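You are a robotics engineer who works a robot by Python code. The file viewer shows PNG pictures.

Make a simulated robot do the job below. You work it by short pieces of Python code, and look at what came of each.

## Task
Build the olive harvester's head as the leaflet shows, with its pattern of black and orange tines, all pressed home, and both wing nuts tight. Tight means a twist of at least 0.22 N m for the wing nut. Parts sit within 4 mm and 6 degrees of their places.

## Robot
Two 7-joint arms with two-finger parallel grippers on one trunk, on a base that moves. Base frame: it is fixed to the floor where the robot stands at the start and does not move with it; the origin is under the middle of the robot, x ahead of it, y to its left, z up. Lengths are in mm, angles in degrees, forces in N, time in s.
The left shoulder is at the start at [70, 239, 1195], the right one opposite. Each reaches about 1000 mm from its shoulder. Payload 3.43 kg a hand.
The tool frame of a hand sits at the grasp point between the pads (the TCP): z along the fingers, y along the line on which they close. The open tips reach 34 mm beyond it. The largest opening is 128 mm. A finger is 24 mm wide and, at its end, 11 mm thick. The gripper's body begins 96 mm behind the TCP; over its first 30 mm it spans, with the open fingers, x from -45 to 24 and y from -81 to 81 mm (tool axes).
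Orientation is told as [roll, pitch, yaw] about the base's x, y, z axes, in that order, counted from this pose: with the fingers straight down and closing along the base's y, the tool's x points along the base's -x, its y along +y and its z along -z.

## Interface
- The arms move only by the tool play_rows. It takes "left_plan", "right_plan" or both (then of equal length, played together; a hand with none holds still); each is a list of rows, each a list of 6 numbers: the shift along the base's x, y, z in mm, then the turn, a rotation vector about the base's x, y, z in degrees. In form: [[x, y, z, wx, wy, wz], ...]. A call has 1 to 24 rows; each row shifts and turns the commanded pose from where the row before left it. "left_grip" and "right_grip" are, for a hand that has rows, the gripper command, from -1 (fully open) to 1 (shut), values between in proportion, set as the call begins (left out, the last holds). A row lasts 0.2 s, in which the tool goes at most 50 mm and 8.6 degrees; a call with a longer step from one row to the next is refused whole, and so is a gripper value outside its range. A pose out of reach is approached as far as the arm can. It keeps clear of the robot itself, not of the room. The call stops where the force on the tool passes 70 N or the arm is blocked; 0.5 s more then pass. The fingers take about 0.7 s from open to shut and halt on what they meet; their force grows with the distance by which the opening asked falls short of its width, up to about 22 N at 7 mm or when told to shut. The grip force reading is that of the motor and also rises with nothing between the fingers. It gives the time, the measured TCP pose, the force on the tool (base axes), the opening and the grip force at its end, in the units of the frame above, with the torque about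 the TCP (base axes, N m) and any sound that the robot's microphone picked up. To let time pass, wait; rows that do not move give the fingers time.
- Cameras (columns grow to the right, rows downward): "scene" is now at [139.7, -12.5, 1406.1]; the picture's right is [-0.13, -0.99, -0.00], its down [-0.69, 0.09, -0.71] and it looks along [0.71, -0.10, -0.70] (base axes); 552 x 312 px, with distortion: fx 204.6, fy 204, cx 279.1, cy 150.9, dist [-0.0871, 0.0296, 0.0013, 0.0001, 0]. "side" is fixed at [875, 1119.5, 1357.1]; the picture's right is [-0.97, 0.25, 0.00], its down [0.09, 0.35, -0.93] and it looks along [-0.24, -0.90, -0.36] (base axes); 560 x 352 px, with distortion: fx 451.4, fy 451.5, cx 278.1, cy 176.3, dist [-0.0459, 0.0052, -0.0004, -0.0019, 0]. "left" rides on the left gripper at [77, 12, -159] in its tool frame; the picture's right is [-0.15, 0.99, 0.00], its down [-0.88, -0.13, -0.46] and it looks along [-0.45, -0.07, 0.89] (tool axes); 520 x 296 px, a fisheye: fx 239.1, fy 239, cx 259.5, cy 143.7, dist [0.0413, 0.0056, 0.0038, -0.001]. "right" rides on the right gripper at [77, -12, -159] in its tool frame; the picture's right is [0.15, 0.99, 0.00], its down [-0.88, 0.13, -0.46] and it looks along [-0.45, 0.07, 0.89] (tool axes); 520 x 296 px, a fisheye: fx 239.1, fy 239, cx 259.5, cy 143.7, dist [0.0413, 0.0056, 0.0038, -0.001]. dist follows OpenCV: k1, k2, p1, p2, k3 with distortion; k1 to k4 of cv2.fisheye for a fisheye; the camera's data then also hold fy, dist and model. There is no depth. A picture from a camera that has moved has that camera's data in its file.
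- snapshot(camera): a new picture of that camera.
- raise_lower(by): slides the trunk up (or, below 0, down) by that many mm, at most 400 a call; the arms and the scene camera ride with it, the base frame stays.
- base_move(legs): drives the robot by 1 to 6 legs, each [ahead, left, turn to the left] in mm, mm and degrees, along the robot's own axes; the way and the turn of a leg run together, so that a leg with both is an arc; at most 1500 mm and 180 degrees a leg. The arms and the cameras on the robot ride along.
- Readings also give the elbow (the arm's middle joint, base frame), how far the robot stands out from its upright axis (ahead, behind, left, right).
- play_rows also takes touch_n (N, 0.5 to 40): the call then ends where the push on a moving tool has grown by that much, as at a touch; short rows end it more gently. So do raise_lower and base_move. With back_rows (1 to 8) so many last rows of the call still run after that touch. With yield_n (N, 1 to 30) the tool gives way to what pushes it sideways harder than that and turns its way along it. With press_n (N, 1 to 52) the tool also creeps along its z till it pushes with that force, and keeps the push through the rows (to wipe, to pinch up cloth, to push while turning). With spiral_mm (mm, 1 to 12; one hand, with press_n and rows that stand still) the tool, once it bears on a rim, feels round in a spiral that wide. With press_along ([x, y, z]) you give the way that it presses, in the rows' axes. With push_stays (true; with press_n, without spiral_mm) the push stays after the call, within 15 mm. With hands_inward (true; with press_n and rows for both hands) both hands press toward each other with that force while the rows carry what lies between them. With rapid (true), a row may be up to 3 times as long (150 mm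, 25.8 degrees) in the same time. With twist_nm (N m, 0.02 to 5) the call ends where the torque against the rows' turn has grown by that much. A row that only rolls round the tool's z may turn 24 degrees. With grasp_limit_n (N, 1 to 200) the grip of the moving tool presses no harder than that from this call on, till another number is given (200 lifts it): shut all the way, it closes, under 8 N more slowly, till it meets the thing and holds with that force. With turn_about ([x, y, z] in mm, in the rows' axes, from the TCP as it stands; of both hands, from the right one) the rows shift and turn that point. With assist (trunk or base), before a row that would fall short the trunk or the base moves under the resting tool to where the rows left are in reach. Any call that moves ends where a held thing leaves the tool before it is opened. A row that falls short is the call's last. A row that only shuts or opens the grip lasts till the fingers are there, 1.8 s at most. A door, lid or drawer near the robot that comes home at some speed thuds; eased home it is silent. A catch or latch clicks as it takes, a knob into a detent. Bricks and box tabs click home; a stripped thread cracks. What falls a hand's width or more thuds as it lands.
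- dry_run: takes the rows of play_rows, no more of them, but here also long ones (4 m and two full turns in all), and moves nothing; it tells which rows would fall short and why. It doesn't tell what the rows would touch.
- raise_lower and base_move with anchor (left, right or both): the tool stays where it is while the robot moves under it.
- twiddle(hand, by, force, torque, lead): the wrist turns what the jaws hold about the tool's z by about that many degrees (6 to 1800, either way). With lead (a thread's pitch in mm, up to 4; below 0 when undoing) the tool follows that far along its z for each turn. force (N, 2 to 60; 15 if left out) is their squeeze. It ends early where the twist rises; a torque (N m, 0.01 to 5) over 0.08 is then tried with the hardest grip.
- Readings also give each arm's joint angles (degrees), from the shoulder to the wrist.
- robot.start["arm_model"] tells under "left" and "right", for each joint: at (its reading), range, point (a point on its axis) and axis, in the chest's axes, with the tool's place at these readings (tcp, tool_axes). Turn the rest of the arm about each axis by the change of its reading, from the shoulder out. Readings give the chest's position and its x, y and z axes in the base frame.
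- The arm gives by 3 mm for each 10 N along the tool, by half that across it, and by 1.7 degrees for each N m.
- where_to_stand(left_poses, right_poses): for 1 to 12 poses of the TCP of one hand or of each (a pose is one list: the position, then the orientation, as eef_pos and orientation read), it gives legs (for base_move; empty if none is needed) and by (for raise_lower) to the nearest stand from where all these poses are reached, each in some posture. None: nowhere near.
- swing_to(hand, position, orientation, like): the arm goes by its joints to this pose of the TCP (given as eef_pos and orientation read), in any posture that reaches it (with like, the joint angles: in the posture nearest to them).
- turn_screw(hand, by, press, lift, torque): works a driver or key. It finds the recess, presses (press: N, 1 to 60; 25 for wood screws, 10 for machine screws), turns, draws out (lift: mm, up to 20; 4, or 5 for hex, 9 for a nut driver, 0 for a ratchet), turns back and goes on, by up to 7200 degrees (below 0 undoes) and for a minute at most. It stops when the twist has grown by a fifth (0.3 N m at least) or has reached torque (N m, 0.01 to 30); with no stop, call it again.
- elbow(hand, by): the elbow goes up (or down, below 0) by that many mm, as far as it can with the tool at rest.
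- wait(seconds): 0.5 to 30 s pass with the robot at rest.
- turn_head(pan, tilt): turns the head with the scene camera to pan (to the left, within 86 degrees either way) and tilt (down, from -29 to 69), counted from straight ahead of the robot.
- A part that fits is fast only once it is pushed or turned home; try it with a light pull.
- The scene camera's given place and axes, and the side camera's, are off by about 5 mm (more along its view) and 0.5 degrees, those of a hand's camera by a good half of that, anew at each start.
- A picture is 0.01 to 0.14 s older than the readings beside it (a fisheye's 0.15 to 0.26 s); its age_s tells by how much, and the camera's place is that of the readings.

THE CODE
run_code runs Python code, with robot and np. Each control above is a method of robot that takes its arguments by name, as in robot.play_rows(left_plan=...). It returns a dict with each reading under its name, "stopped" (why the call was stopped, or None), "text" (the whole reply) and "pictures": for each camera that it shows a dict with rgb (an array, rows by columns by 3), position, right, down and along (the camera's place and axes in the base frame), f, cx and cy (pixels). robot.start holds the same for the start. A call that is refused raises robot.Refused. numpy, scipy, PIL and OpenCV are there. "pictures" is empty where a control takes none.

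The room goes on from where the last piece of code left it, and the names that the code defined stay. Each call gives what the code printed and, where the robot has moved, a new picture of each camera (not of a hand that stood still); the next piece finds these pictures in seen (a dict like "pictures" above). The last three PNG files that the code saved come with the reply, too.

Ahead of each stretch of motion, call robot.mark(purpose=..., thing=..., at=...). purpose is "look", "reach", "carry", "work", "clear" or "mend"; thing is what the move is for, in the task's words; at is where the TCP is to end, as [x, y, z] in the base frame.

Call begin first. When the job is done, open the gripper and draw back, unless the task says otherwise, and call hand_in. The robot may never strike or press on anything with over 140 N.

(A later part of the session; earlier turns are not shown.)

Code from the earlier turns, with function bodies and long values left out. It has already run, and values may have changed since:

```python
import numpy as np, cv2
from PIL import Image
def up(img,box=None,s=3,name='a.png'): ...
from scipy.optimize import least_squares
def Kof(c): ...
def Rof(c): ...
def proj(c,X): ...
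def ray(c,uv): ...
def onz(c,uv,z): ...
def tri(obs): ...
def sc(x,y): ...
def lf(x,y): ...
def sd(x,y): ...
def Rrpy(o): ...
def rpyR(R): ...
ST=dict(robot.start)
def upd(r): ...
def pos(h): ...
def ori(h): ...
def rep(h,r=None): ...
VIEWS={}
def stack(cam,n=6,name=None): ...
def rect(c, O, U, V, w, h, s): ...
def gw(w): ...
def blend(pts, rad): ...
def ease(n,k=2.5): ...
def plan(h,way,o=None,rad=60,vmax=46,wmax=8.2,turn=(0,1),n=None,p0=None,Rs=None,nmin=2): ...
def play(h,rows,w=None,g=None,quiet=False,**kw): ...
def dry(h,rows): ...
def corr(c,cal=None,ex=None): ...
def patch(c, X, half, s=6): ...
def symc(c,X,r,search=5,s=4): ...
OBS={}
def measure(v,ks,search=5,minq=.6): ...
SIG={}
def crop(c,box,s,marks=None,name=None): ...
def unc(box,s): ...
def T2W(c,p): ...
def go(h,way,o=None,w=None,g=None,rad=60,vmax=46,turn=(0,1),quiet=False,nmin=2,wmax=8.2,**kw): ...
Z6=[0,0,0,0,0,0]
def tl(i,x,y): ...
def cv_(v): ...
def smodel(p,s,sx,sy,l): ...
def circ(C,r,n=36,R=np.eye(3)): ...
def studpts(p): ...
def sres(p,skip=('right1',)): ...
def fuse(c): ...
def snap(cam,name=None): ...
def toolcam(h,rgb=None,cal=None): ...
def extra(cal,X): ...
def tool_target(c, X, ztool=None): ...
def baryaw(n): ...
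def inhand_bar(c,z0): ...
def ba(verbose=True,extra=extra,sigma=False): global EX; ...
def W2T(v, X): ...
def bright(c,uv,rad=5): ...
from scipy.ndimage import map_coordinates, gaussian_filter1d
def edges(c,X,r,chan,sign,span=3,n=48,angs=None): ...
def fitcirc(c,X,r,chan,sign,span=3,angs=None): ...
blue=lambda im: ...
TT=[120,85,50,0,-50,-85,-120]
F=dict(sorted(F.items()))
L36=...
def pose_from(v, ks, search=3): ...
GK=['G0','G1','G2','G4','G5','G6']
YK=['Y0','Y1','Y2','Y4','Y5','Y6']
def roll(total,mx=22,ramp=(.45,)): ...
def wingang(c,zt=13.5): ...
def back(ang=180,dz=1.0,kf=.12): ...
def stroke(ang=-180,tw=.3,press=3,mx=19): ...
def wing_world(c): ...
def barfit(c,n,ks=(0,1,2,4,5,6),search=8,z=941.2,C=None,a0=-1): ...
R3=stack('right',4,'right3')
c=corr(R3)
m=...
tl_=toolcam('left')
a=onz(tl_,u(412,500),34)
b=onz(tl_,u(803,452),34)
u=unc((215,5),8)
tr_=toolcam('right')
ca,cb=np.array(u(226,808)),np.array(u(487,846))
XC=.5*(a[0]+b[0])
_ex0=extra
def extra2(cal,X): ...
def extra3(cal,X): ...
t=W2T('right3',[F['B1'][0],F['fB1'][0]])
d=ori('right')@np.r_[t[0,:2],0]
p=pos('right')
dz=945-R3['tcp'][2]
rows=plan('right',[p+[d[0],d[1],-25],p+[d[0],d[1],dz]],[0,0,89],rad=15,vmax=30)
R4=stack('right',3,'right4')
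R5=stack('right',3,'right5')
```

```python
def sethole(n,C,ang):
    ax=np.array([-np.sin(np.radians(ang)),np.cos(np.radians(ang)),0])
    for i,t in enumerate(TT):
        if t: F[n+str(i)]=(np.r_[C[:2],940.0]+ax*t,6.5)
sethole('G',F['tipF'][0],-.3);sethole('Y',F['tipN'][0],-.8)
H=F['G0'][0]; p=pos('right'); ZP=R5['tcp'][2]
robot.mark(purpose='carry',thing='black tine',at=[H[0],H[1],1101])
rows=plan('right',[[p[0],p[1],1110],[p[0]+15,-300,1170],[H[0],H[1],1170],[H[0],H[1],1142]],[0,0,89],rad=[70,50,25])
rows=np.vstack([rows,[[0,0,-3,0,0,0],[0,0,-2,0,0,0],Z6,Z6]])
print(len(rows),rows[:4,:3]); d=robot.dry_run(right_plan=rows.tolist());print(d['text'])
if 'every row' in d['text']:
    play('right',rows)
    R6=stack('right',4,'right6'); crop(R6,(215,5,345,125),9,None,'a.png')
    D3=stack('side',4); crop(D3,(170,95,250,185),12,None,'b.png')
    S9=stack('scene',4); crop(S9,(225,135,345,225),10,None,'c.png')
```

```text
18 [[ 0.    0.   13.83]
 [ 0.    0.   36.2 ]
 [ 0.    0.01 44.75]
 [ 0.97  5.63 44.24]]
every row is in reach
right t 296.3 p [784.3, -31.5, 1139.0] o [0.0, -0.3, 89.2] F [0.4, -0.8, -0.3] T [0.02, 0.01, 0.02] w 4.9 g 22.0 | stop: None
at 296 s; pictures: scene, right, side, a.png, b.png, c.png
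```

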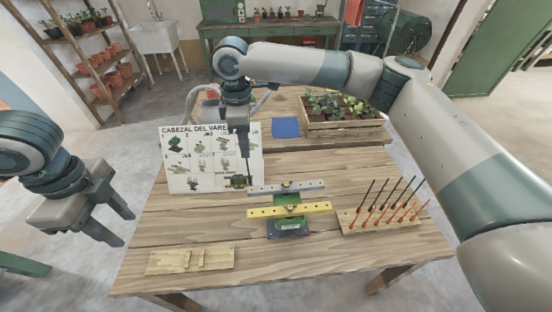

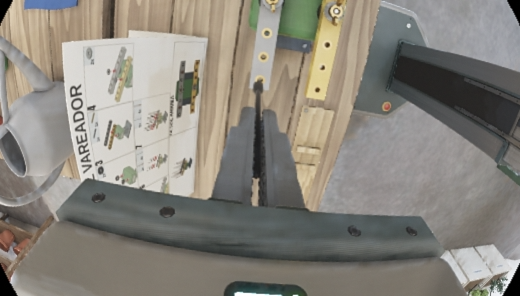

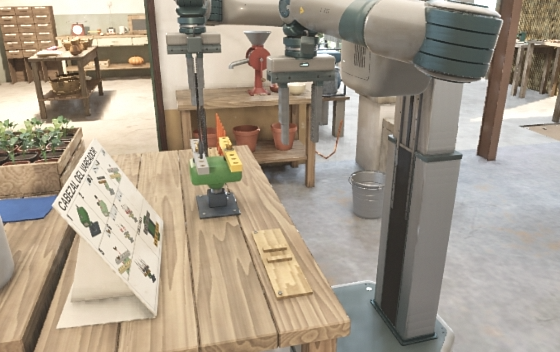

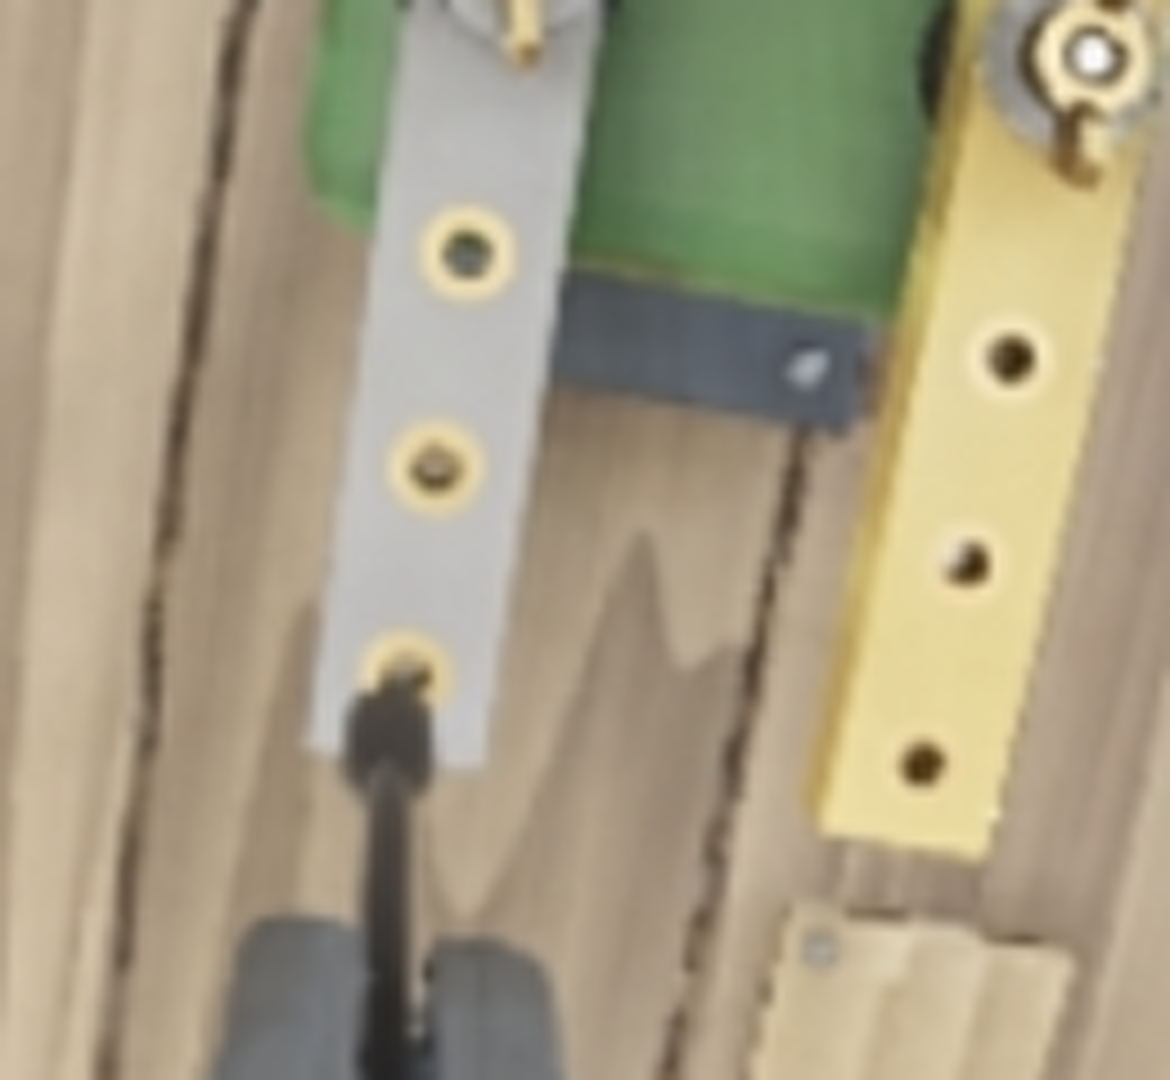

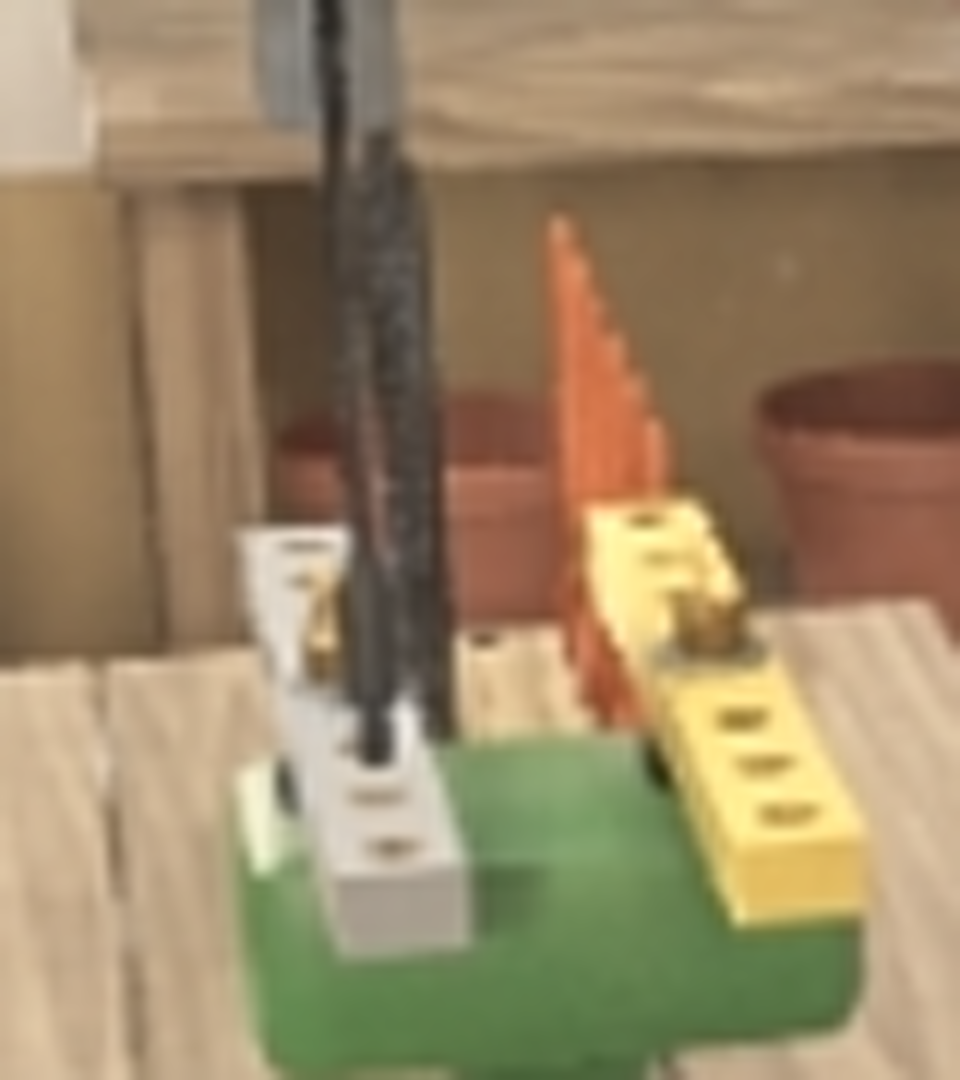

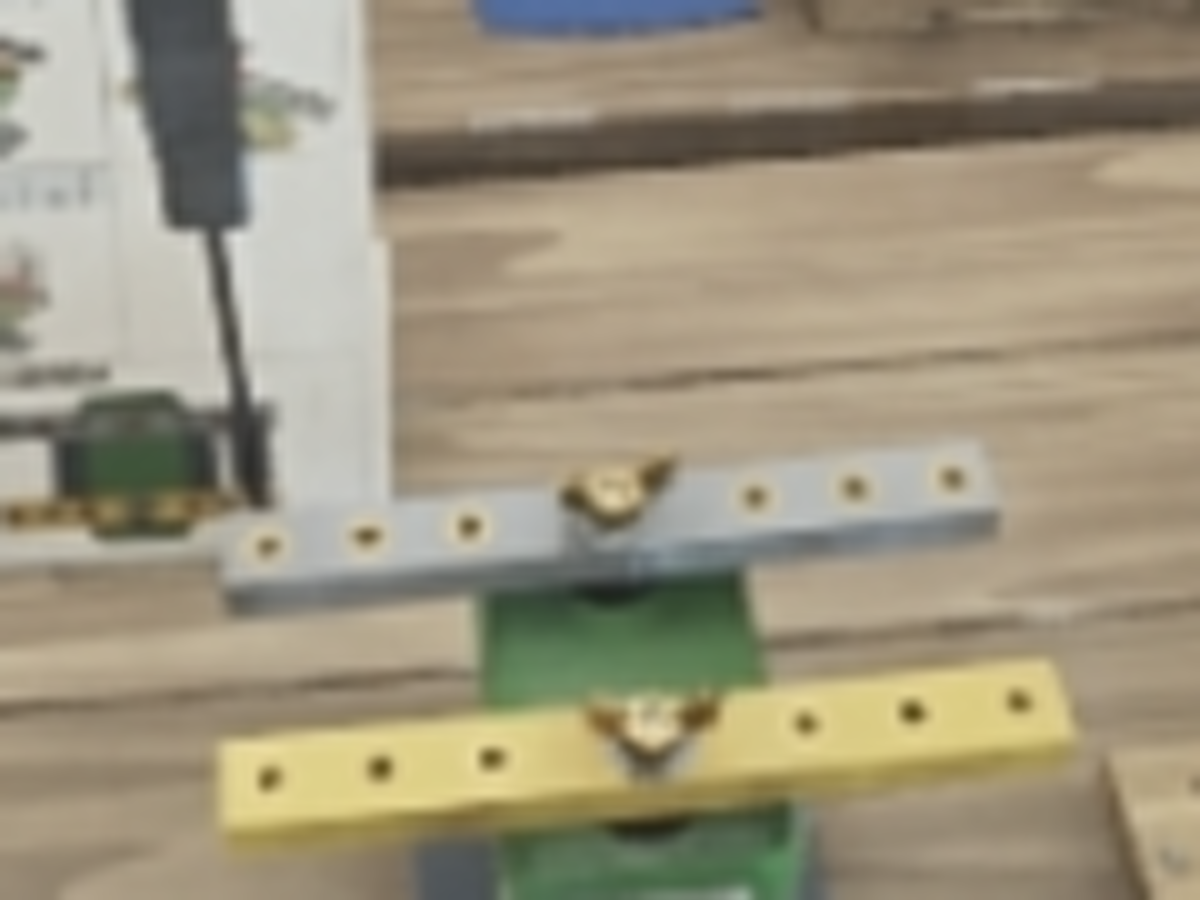

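```python
from scipy.spatial import ConvexHull
from scipy.optimize import minimize
VIEWS['scene9']=S9
measure('scene8',GK+YK,3,.85);measure('scene9',GK+YK,3,.85);measure('right6',['G1','G2','Y0','Y1','Y2'],4,.8)
u=unc((215,5),9); OBS[('right6','tipN')]=np.array(u(1093,57)); OBS[('right6','scr2')]=np.array(u(820,948)); OBS[('right6','boltFL')]=np.array(u(806,368))
for k in('tipN','scr2','boltFL'): SIG[('right6',k)]=.35
measure('scene8',['scr1','scr2','rs1','boltNL'],4,.8);measure('scene9',['scr1','scr2','rs1'],4,.8)
def extra4(cal,X):
    o=[extra3(cal,X)]
    for n,tp in(('G','tipF'),('Y','tipN')):
        ks=[i for i in(0,1,2,4,5,6) if n+str(i) in X]; Q=np.array([X[n+str(i)] for i in ks]); T_=np.array([TT[i] for i in ks],float)
        d=((Q-Q.mean(0)).T@(T_-T_.mean())); d/=np.linalg.norm(d); C=Q.mean(0)-d*T_.mean()
        o+=[((Q-C-np.outer(T_,d))/.1).ravel(),(C-X[tp])[:2]/.5,[(C[2]-940.1)/.4,d[2]/.004]]
    return np.concatenate(o)
ba(['G','Y','tip'],extra=extra4)
def collar(c,z0,col,x0=(0,0),r=6.5,L=21,fitr=False):
    tc=toolcam('right',c['rgb']); im=c['rgb'].astype(float)
    g=-im.mean(2) if col=='B' else (im[...,0]-im[...,1])*1.5
    def outline(x,y,r,L):
        Pn=proj(tc,np.vstack([circ([x,y,z0],r,40),circ([x,y,z0-L],r,40)])); h=Pn[ConvexHull(Pn).vertices]; h=np.vstack([h,h[:1]])
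        s=np.r_[0,np.cumsum(np.linalg.norm(np.diff(h,axis=0),axis=1))]; t=np.linspace(0,s[-1],80,endpoint=False)
        Q=np.c_[np.interp(t,s,h[:,0]),np.interp(t,s,h[:,1])]; Tn=np.roll(Q,-1,0)-np.roll(Q,1,0); N=np.c_[Tn[:,1],-Tn[:,0]]; N/=np.linalg.norm(N,axis=1)[:,None]
        N*=np.sign(((Q-Q.mean(0))*N).sum(1))[:,None]
        return Q,N
    def score(p):
        Q,N=outline(p[0],p[1],*(p[2:] if fitr else (r,L))); w=np.abs(N[:,0])>.42
        f=lambda A: map_coordinates(g,[A[:,1],A[:,0]],order=3,prefilter=False)
        return -np.mean(np.sqrt(np.clip(f(Q-.6*N)-f(Q+.6*N),0,None)+2)[w])
    best=min(((score([x0[0]+a,x0[1]+b,r,L]),x0[0]+a,x0[1]+b) for a in np.arange(-5,5.1,1) for b in np.arange(-4,4.1,1)))
    p0=np.array([best[1],best[2]]+([r,L] if fitr else []))
    s=minimize(score,p0,method='Nelder-Mead',options=dict(xatol=.02,fatol=1e-4,initial_simplex=np.vstack([p0,p0+.5*np.eye(len(p0))])))
    return s.x,-s.fun,outline(s.x[0],s.x[1],*(s.x[2:] if fitr else (r,L)))[0]
z0=ZP-785
for cc in(R4,R5,R6): print(collar(cc,z0,'B',fitr=True)[:2],collar(cc,z0,'B')[:2])
x,sc_,Q=collar(R6,z0,'B',fitr=True)
h=W2T('right6',F['G0'][0])[0]; print('hole in tool',h,'TCP',R6['tcp'],rpyR(R6['Rt']))
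crop(R6,(238,65,282,105),24,np.vstack([Q,proj(toolcam('right'),circ(h,4,16)),proj(toolcam('right'),circ([x[0],x[1],z0+16],3.5,12))]),'a.png')
```

```text
scene8 G0(0.8,-0.5|0.96) G1(0.6,-1.3|0.97) G2(0.8,-0.7|0.98) G4(1.2,-0.7|0.97) G5(1.3,-0.8|0.93) G6(0.9,-0.5|0.96) Y0(0.7,-0.8|0.98) Y1(0.8,-1.1|0.99) Y2(0.4,-0.9|0.99) Y4(1.2,-0.9|0.99) Y5(0.9,-1.4|0.98) Y6(1.0,-1.2|0.96)
scene9 G0(-0.1,-1.5|0.96) G1(0.4,-0.4|0.96) G2(0.4,-0.6|0.94) G4(0.7,-0.4|0.95) G5(0.3,-0.8|0.96) G6(-0.0,-1.2|0.95) Y0(0.4,-1.0|0.95) Y1(0.4,-0.5|0.98) Y2(-0.1,-0.6|0.97) Y4(0.9,-0.9|0.99) Y5(1.0,-0.6|0.98) Y6(0.6,-0.7|0.98)
right6 G1(0.8,0.3|0.90) G2(0.9,-0.3|0.97) Y0(0.1,0.2|0.99) Y1(-0.6,0.1|0.89) Y2(0.1,-0.2|0.98)
scene8 scr1(-0.2,-3.4|0.49) scr2(-2.2,-3.8|0.52) rs1(-2.5,-3.7|0.43) boltNL(0.9,0.4|0.98)
scene9 scr1(-1.6,-0.3|0.60) scr2(-4.1,-0.1|0.65) rs1(-0.3,3.6|0.54)
left [-0.23 -2.28 -2.7   0.41 -0.12  0.13] +- [0.36 0.45 0.59 0.08 0.08 0.06]
right [ 2.26  1.89  4.07  0.   -0.03 -0.04] +- [0.44 0.71 0.93 0.11 0.09 0.11]
left0 24 rms 0.20 [ 0.15  0.08 -0.17  0.01 -0.11  0.05] [('tipF', array([-0.8, -0. ]))]
right6 8 rms 10.40 [ 0.24 -0.04  0.12 -0.03  0.   -0.  ] [('boltFL', array([-41. ,  -6.8]))]
G0 [782.09 -31.83 939.66] +- [0.52 0.41 0.55]
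G1 [781.86 -66.8  939.74] +- [0.43 0.41 0.46]
G2 [ 781.62 -101.84  939.81] +- [0.39 0.41 0.4 ]
G4 [ 780.91 -201.81  940.04] +- [0.52 0.41 0.42]
G5 [ 780.66 -236.82  940.11] +- [0.62 0.41 0.5 ]
G6 [ 780.4  -271.82  940.18] +- [0.74 0.41 0.59]
Y0 [692.74 -30.04 940.38] +- [0.44 0.38 0.5 ]
Y1 [692.27 -65.04 940.38] +- [0.39 0.38 0.43]
Y2 [ 691.9  -100.06  940.34] +- [0.37 0.38 0.38]
Y4 [ 690.75 -200.04  940.32] +- [0.47 0.39 0.42]
Y5 [ 690.34 -235.04  940.3 ] +- [0.54 0.39 0.48]
Y6 [ 689.92 -270.04  940.28] +- [0.62 0.39 0.56]
tipF [ 780.89 -151.66  950.92] +- [0.28 0.37 0.75]
tipN [ 691.24 -149.82  951.6 ] +- [0.27 0.29 0.61]
(array([ 0.28, -2.36,  6.6 , 21.88]), np.float64(6.608362179514351)) (array([ 0.25, -2.34]), np.float64(6.584165752096403))
(array([ 0.71, -0.94,  5.95, 29.76]), np.float64(5.695282296227042)) (array([-0.63, -0.85]), np.float64(5.499049941162433))
(array([-0.32, -0.31,  6.47, 19.7 ]), np.float64(7.011384105584218)) (array([-0.21, -0.34]), np.float64(6.9962065316286015))
hole in tool [  0.33   2.28 198.74] TCP [ 784.45  -31.93 1138.56] [-0.03 -0.17 89.17]
at 296 s; pictures: a.png
```

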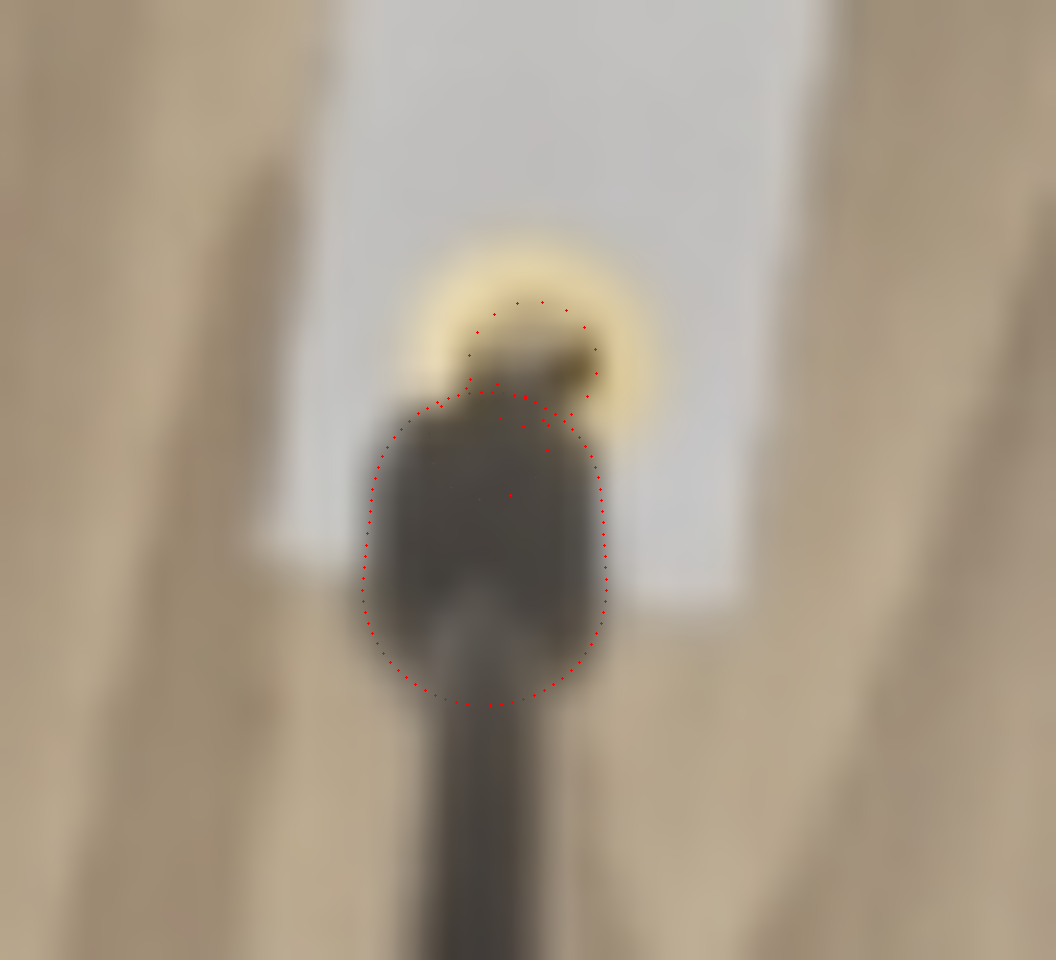

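```python
OBS[('right6','boltNL')]=OBS.pop(('right6','boltFL'));SIG[('right6','boltNL')]=.4
PIN=16.5
def offset(name,hole,z0,col,refs,cxy=None):
    c=stack('right',3,name); n,e=pose_from(name,refs,4)
    if cxy is None: x,sc_,Q=collar(c,z0,col)
    else: x,sc_,Q=collar(c,z0,col,x0=cxy)
    h=W2T(name,F[hole][0])[0]; Rt=c['Rt']
    d=Rt@(h-np.r_[x,z0+PIN])
    print(name,'refs',n,'e %.2f'%e,'collar',x,'%.1f'%sc_,'hole',h,'d',d,'tcp',c['tcp'],rpyR(Rt))
    im=crop(c,(236,62,284,112),14,np.vstack([Q,proj(toolcam('right'),circ(h,4,16))]))
    return d,x,im
d=R6['Rt']@(h-np.r_[x[:2],z0+PIN]); print(d)
play('right',[[d[0]*.5,d[1]*.5,-4,0,0,0],[d[0]*.3,d[1]*.3,-6,0,0,0],[0,0,-5,0,0,0],[0,0,-2,0,0,0],Z6,Z6])
d,x,im=offset('right7','G0',z0,'B',['G1','G2','Y0','Y1','Y2'])
D3=stack('side',4); Image.fromarray(np.hstack([im,crop(D3,(180,135,230,185),14)])).save('a.png')
```

```text
[ -2.58  -0.55 -20.59]
right t 297.6 p [781.3, -30.4, 1119.1] o [0.0, -0.3, 89.2] F [0.3, 0.7, 0.0] T [0.03, -0.01, 0.02] w 4.9 g 21.5 | stop: None
right7 refs 4 e 0.13 collar [-0.01 -0.38] 7.0 hole [  0.42  -1.17 179.24] d [ 0.79 -0.43 -1.09] tcp [ 781.8   -31.26 1118.5 ] [-0.04 -0.23 89.2 ]
at 298 s; pictures: scene, right, side, a.png
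```

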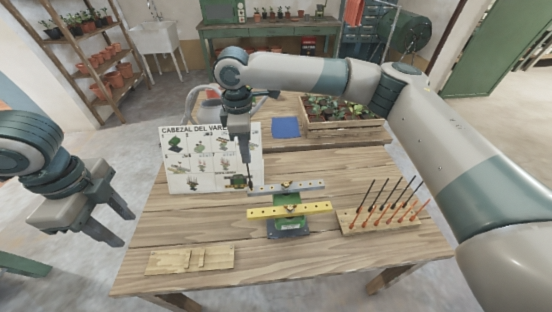

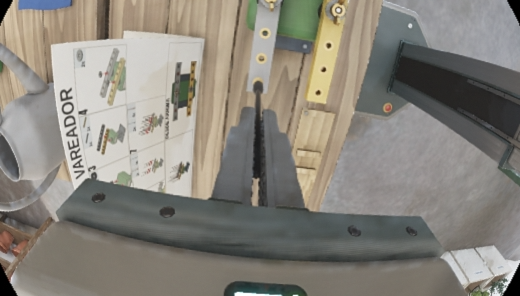

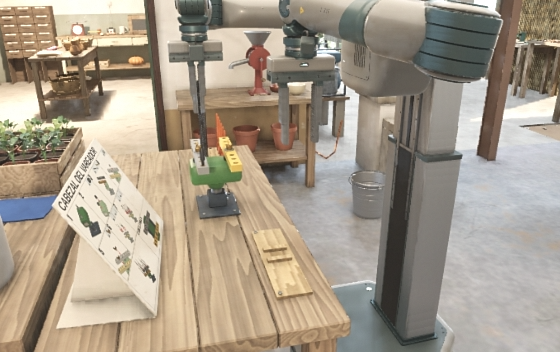

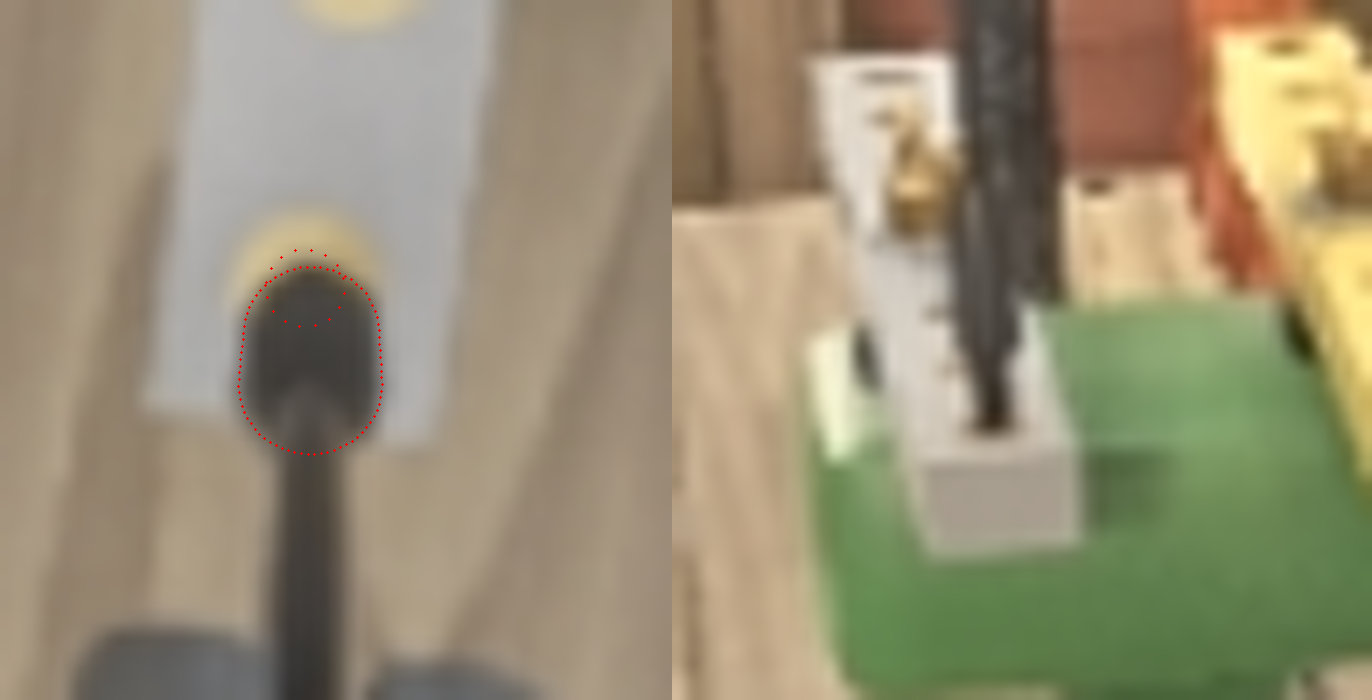

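```python
r=play('right',[[.55,-.3,-.3,0,0,0],[0,0,-1.2,0,0,0],[0,0,-2,0,0,0]]+[[0,0,-2.5,0,0,0]]*6,touch_n=6); print(r['text'][-250:])
D3=stack('side',4); c=stack('right',2); Image.fromarray(np.hstack([crop(c,(236,62,284,112),14),crop(D3,(180,135,230,185),14)])).save('a.png')
```

```text
right t 299.8 p [782.5, -31.5, 1102.9] o [0.1, -0.1, 89.0] F [-1.5, -0.2, 0.7] T [-0.05, 0.02, -0.01] w 4.9 g 22.3 | stop: None
0]
robot x, y, heading: [216.1, -69.0, -0.3]
stands out: [633.0, 299.0, 699.0, 357.0]
chest position: [219.8, -63.6, 1313.8]
chest axes: [[1.0, -0.0017, -0.0036], [0.0017, 1.0, -0.0016], [0.0036, 0.0016, 1.0]]
head pan, tilt: [-7.7, 44.1]
heard: snap
at 300 s; pictures: scene, right, side, a.png
```

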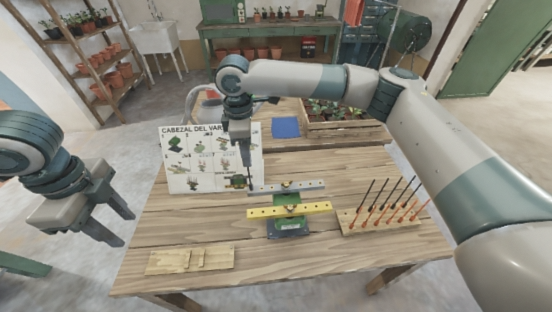

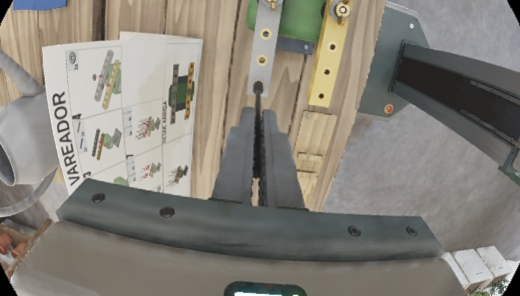

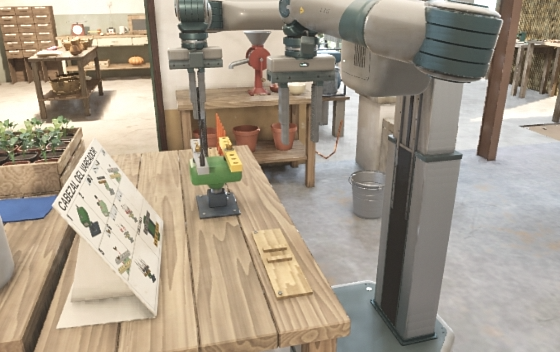

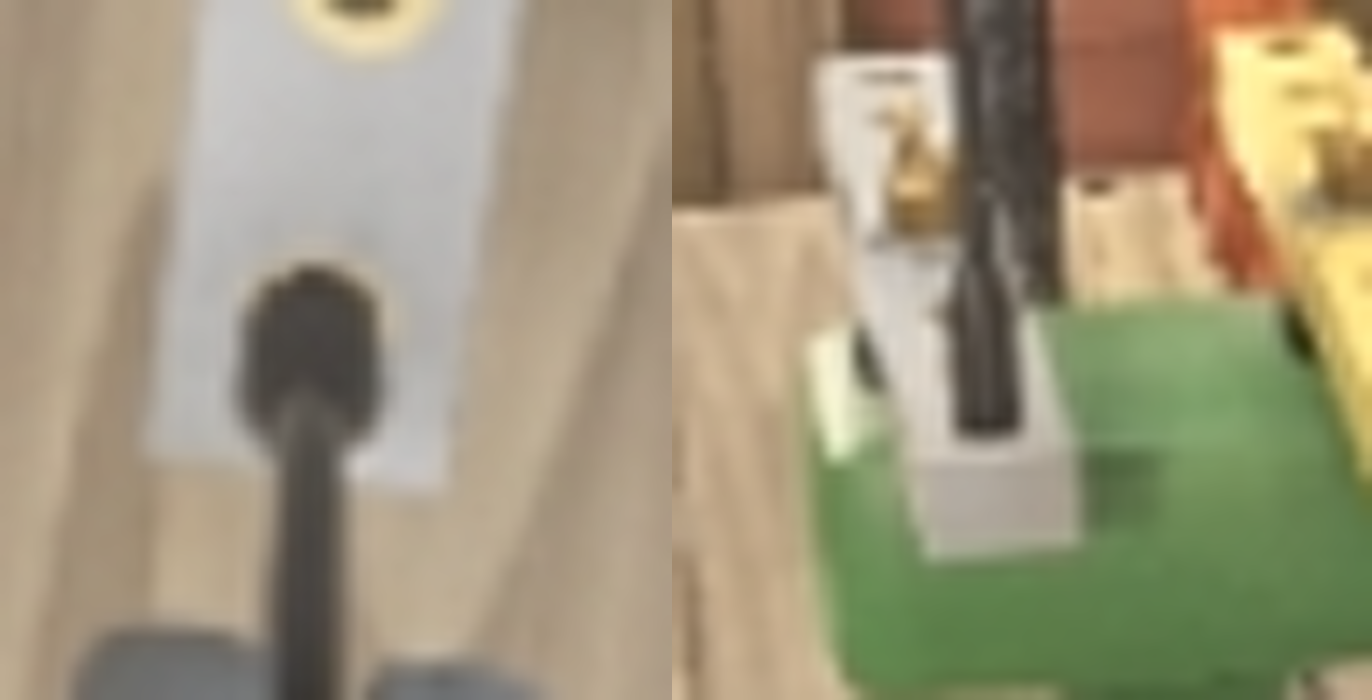

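```python
def heard(r): return [l for l in r['text'].split('\n') if l.startswith('heard')]
robot.mark(purpose='work',thing='black tine',at=[782,-31.7,1101])
r=play('right',[[0,0,-1.2,0,0,0]]*3+[Z6]*2,touch_n=14); print(heard(r),r.get('right_mean force'))
D3=stack('side',4); a=crop(D3,(180,135,230,185),14)
r=play('right',[[0,0,1.8,0,0,0]]*3+[Z6]*2); print(heard(r),r.get('right_mean force'))
D3=stack('side',4); Image.fromarray(np.hstack([a,crop(D3,(180,135,230,185),14)])).save('a.png')
```

```text
right t 301.0 p [783.0, -31.5, 1102.7] o [0.1, -0.1, 89.0] F [-1.1, 2.1, 8.0] T [-0.13, -0.01, -0.03] w 4.9 g 21.4 | stop: None
[] [-1.7, 2.07, 8.17]
right t 302.1 p [783.6, -32.2, 1102.6] o [0.1, -0.2, 89.0] F [0.4, 1.3, -0.1] T [0.01, -0.03, -0.02] w 4.9 g 21.7 | stop: None
[] [-0.65, 1.37, 0.59]
at 302 s; pictures: scene, side, a.png
```

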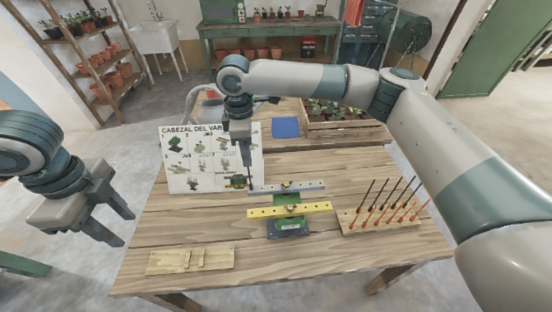

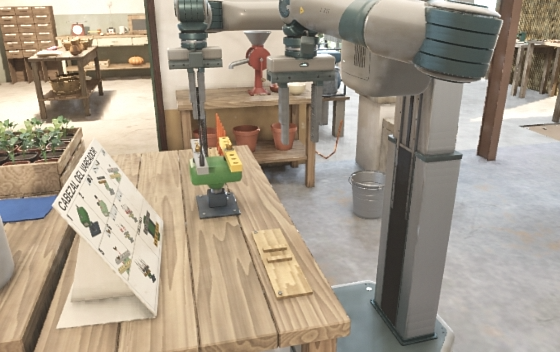

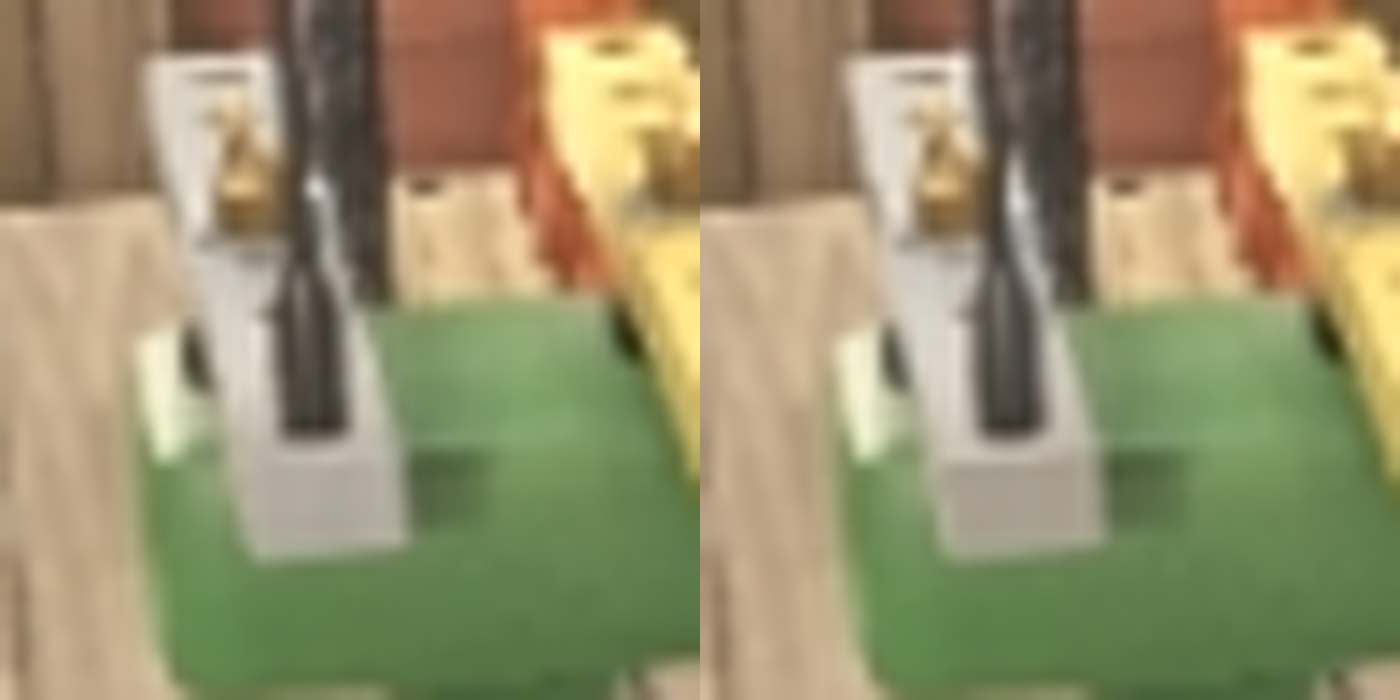

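```python
r=play('right',[[0,0,.8,0,0,0]]*2+[Z6]*2); print(heard(r),r.get('right_mean force'))
D3=stack('side',4); crop(D3,(180,135,230,185),14,None,'a.png')
```

```text
right t 303.0 p [783.1, -32.0, 1102.7] o [0.0, -0.1, 89.2] F [1.7, -0.4, -3.2] T [0.0, -0.11, 0.04] w 4.9 g 21.7 | stop: None
[] [0.33, 0.04, -1.98]
at 303 s; pictures: scene, side, a.png
```

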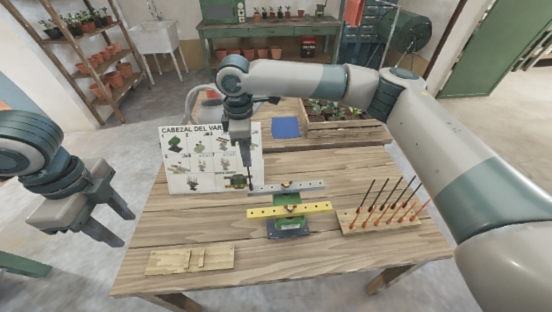

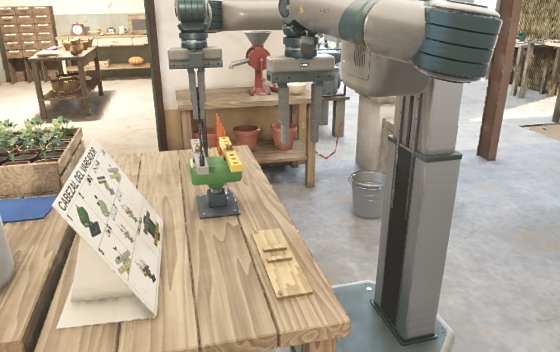

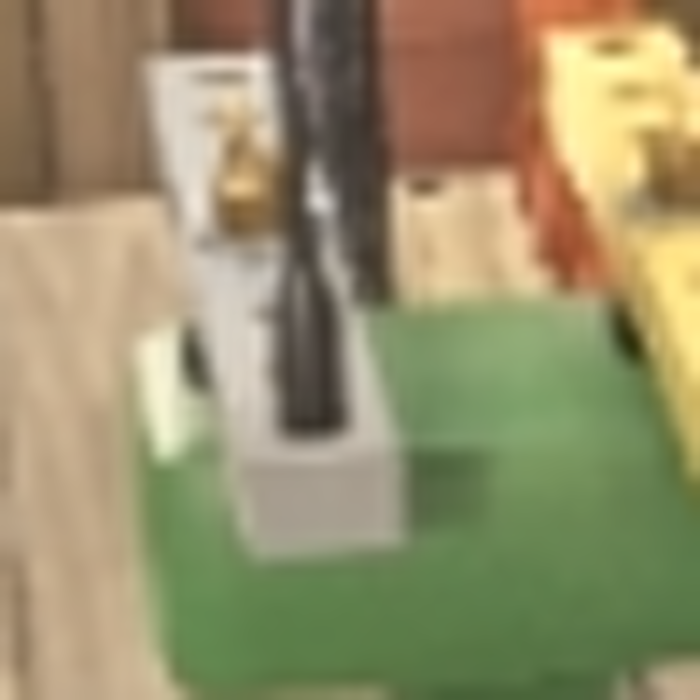

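```python
ANG={'G':-.4,'Y':-.7}
CEN={n:np.mean([F[n+str(i)][0] for i in(0,1,2,4,5,6)],0) for n in 'GY'}
FILLED={'G0'}
def hpos(n,t,ang=None,off=0):
    a=np.radians(ANG[n] if ang is None else ang)
    return np.r_[CEN[n][:2]+t*np.array([-np.sin(a),np.cos(a)])+off*np.array([np.cos(a),np.sin(a)]),940.1]
def locate(name,target,verbose=True):
    c=corr(VIEWS[name]); ob=[]; n0=target[0]; t0=TT[int(target[1])]
    for n in 'GY':
        for i in(0,1,2,4,5,6):
            k=n+str(i)
            if k in FILLED or k==target: continue
            X=hpos(n,TT[i]); uv=proj(c,X)[0]
            if not(10<uv[0]<510 and 8<uv[1]<100 or (8<uv[1]<185 and abs(uv[0]-258)>48)): continue
            Y,uv,q=symc(c,X,6.5,4,s=3)
            if q>.87 and np.abs(Y-X).max()<3.8: ob.append((n,TT[i],uv))
    tips=[]
    for k in('tipF','tipN'):
        uv=proj(c,F[k][0])[0]
        if 8<uv[1]<95 or (8<uv[1]<185 and abs(uv[0]-258)>48):
            Y,uv,q=symc(c,F[k][0]+[0,0,.5],7,3.5,s=3)
            if q>.85 and np.abs(Y-F[k][0])[:2].max()<3.3: tips.append((F[k][0]+[0,0,.5],uv))
    im=c['rgb'].astype(float); ed=[]
    for t in t0+np.array([-13,-10,-7,-4,-1,2,5,8.]):
        oo=np.arange(-4,4.01,.1); pair=[]
        for sg in(-1,1):
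            uv=proj(c,[hpos(n0,t,off=sg*(15+o)) for o in oo])
            g=(im[...,2]-.6*im[...,0]) if n0=='G' else (im[...,0]+im[...,1]-2*im[...,2])*.5
            dp=-np.gradient(map_coordinates(g,[uv[:,1],uv[:,0]],order=3,prefilter=False)); j=dp.argmax()
            if 0<j<len(oo)-1 and dp[j]>.4: pair.append(sg*(15+oo[j]))
        if len(pair)==2 and abs(pair[1]-pair[0]-30)<1.6: ed.append((t,proj(c,hpos(n0,t,off=.5*(pair[0]+pair[1])))[0]))
    def rs(p):
        cc=corr(VIEWS[name],None,p[:6]); A={'G':p[6],'Y':p[7]}; o=[p[:6]/([.7]*3+[.1]*3),[(p[6]-ANG['G'])/.6,(p[7]-ANG['Y'])/.6]]
        for n,t,uv in ob: o.append((proj(cc,hpos(n,t,A[n]))[0]-uv)/.2)
        for X,uv in tips: o.append((proj(cc,X)[0]-uv)/.3)
        for t,uv in ed: o.append([(onz(cc,uv,940.1)-hpos(n0,t,A[n0]))[0]/.6])
        return np.concatenate(o)
    s=least_squares(rs,np.r_[np.zeros(6),ANG['G'],ANG['Y']],loss='soft_l1',f_scale=2)
    EX[name]=s.x[:6]; ANG['G'],ANG['Y']=s.x[6:]
    if verbose: print('  locate: holes',len(ob),'tips',len(tips),'edges',len(ed),'rms %.2f'%np.sqrt((s.fun[8:]**2).mean()),'ex',s.x[:6],'ang',s.x[6:])
    return hpos(n0,t0)
for nm in('right6','right7'): print(locate(nm,'G0'),W2T(nm,hpos('G',120)))
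RACK={}
for k in range(6):
    RACK['B%d'%(k+1)]=np.array([730.9,-385.6])+k*np.array([-1.0,-50.]); RACK['O%d'%(k+1)]=np.array([671.2,-384.5])+k*np.array([-1.0,-50.])
ZPICK={'B':946.,'O':911.}; NAME={'B':'black tine','O':'orange tine'}; CR={'B':(6.5,20.5),'O':(7.5,21)}
NV=[100]
def vname(): NV[0]+=1; return 'right%d'%NV[0]
def to_tine(k):
    p=pos('right'); X=RACK[k]; z=ZPICK[k[0]]
    robot.mark(purpose='clear',thing='tine',at=[p[0],p[1]-40,p[2]])
    play('right',[Z6],w=26,quiet=True)
    robot.mark(purpose='reach',thing=NAME[k[0]],at=[X[0],X[1],z])
    way=[[p[0],p[1]-60,p[2]+3],[X[0],X[1]+15,max(1075,p[2]-20)],[X[0],X[1],1030],[X[0],X[1],z+5]]
    if k[0]=='O': way=[[p[0],p[1]-60,p[2]+3],[X[0],X[1]+20,1060],[X[0],X[1],985],[X[0],X[1],z+5]]
    rows=np.vstack([plan('right',way,[0,0,89],rad=[30,60,20]),[[0,0,-3,0,0,0],[0,0,-2,0,0,0],Z6,Z6]])
    d=robot.dry_run(right_plan=rows.tolist())
    if 'every row' not in d['text']: print(d['text']); return None
    play('right',rows)
    nm=vname(); c=stack('right',3,nm); x,sc_,Q=collar(c,c['tcp'][2]-785,k[0],r=CR[k[0]][0],L=CR[k[0]][1])
    print('  at',k,'collar',x,'%.1f'%sc_,'tcp',c['tcp'],'-> foot',T2W(c,np.r_[x,c['tcp'][2]-785])[0])
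    return c,x,Q
c,x,Q=to_tine('O1')
print(collar(c,c['tcp'][2]-785,'O',r=7.5,fitr=True)[:2])
crop(c,(215,40,305,175),8,Q,'a.png')
```

```text
locate: holes 5 tips 0 edges 8 rms 0.58 ex [ 0.15 -0.24  0.33 -0.02 -0.01  0.01] ang [-0.5  -0.66]
[782.31 -31.82 940.1 ] [[  0.34   2.06 198.04]]
  locate: holes 4 tips 1 edges 8 rms 0.46 ex [ 0.59 -0.29 -0.36 -0.05 -0.08 -0.  ] ang [-0.29 -0.78]
[781.86 -31.82 940.1 ] [[  0.39  -0.87 178.51]]
right t 307.8 p [671.4, -383.3, 911.6] o [0.0, -0.1, 89.2] F [0.7, 0.9, 0.1] T [0.04, -0.01, -0.01] w 25.9 g 0.0 | stop: None
  at O1 collar [-1.35 -0.56] 4.6 tcp [ 670.76 -383.37  911.89] -> foot [ 671.39 -381.71  785.  ]
(array([-1.39, -0.63,  6.54, 20.92]), np.float64(4.937040114867885))
at 308 s; pictures: scene, right, side, a.png
```

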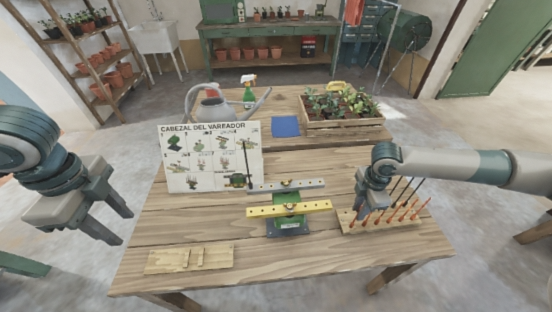

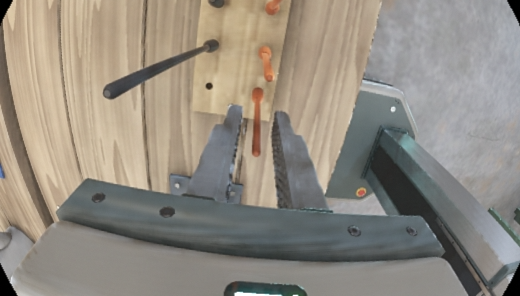

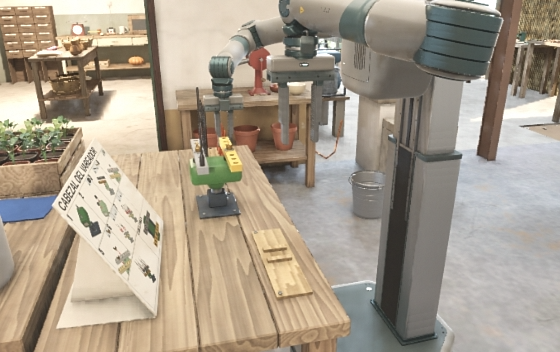

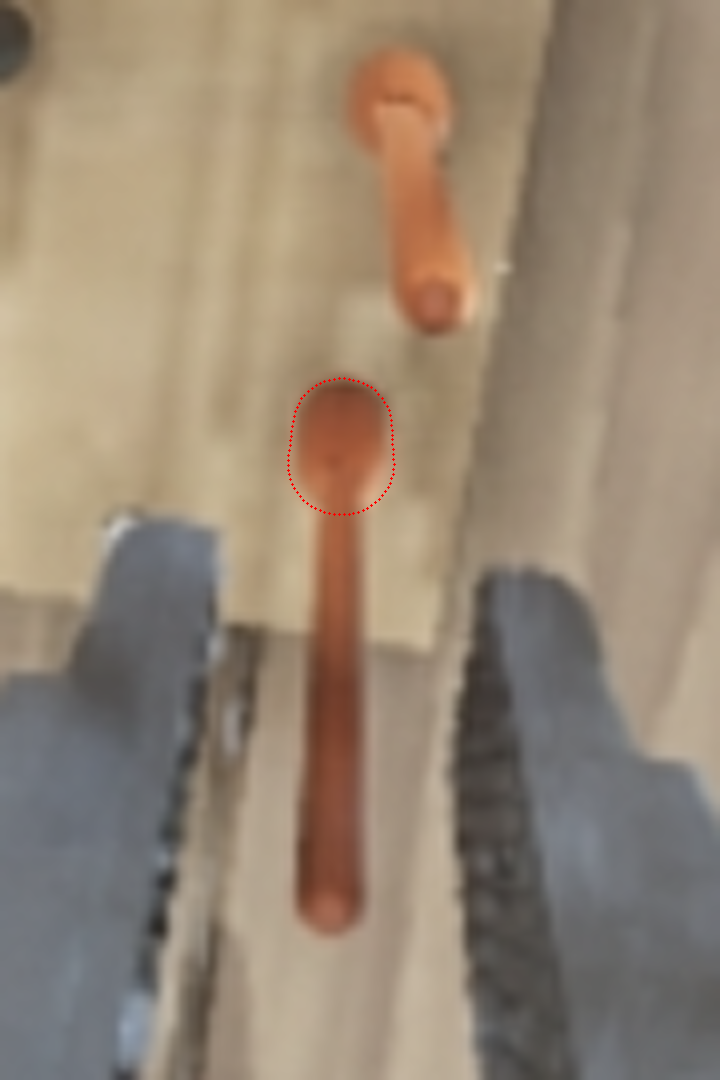

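```python
CR['O']=(6.5,20.5)
def chan(im,col): return -im.mean(2) if col=='B' else (.5*im[...,0]-1.3*im[...,1])
def collar(c,z0,col,x0=(0,0),r=6.5,L=20.5,fitr=False):
    tc=toolcam('right',c['rgb']); g=chan(c['rgb'].astype(float),col)
    def outline(x,y,r,L):
        Pn=proj(tc,np.vstack([circ([x,y,z0],r,40),circ([x,y,z0-L],r,40)])); h=Pn[ConvexHull(Pn).vertices]; h=np.vstack([h,h[:1]])
        s=np.r_[0,np.cumsum(np.linalg.norm(np.diff(h,axis=0),axis=1))]; t=np.linspace(0,s[-1],80,endpoint=False)
        Q=np.c_[np.interp(t,s,h[:,0]),np.interp(t,s,h[:,1])]; Tn=np.roll(Q,-1,0)-np.roll(Q,1,0); N=np.c_[Tn[:,1],-Tn[:,0]]; N/=np.linalg.norm(N,axis=1)[:,None]
        N*=np.sign(((Q-Q.mean(0))*N).sum(1))[:,None]
        return Q,N
    def score(p):
        Q,N=outline(p[0],p[1],*(p[2:] if fitr else (r,L))); w=np.abs(N[:,0])>.42
        f=lambda A: map_coordinates(g,[A[:,1],A[:,0]],order=3,prefilter=False)
        return -np.mean(np.sqrt(np.clip(f(Q-.6*N)-f(Q+.6*N),0,None)+2)[w])
    best=min(((score([x0[0]+a,x0[1]+b,r,L]),x0[0]+a,x0[1]+b) for a in np.arange(-5,5.1,1) for b in np.arange(-4,4.1,1)))
    p0=np.array([best[1],best[2]]+([r,L] if fitr else []))
    s=minimize(score,p0,method='Nelder-Mead',options=dict(xatol=.02,fatol=1e-4,initial_simplex=np.vstack([p0,p0+.5*np.eye(len(p0))])))
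    return s.x,-s.fun,outline(s.x[0],s.x[1],*(s.x[2:] if fitr else (r,L)))[0]
zc=c['tcp'][2]-785
print(collar(c,zc,'O')[:2],collar(c,zc,'O',fitr=True)[:2])
u=unc((215,40),8); tc=toolcam('right')
top=onz(tc,u(330,910),c['tcp'][2]-932.5); print(top,T2W(c,top))
Y,uv,q=symc(corr(c),[731,-385.6,785],7,5); print('empty rack hole',Y,q)
Y,uv,q=symc(corr(c),[689.6,-216.6,770],7,5); print(Y,q)
crop(c,(238,75,282,115),24,collar(c,zc,'O')[2],'a.png')
```

```text
(array([-0.05, -0.96]), np.float64(5.376448975191208)) (array([ 0.1 , -1.  ,  6.31, 20.58]), np.float64(5.398891498167605))
[ -2.23  -0.3  -20.61] [[ 671.09 -381.2   932.51]]
empty rack hole [ 731.41 -383.75  785.  ] 0.9736947417259216
[ 689.73 -211.72  770.  ] 0.7031350135803223
at 308 s; pictures: a.png
```

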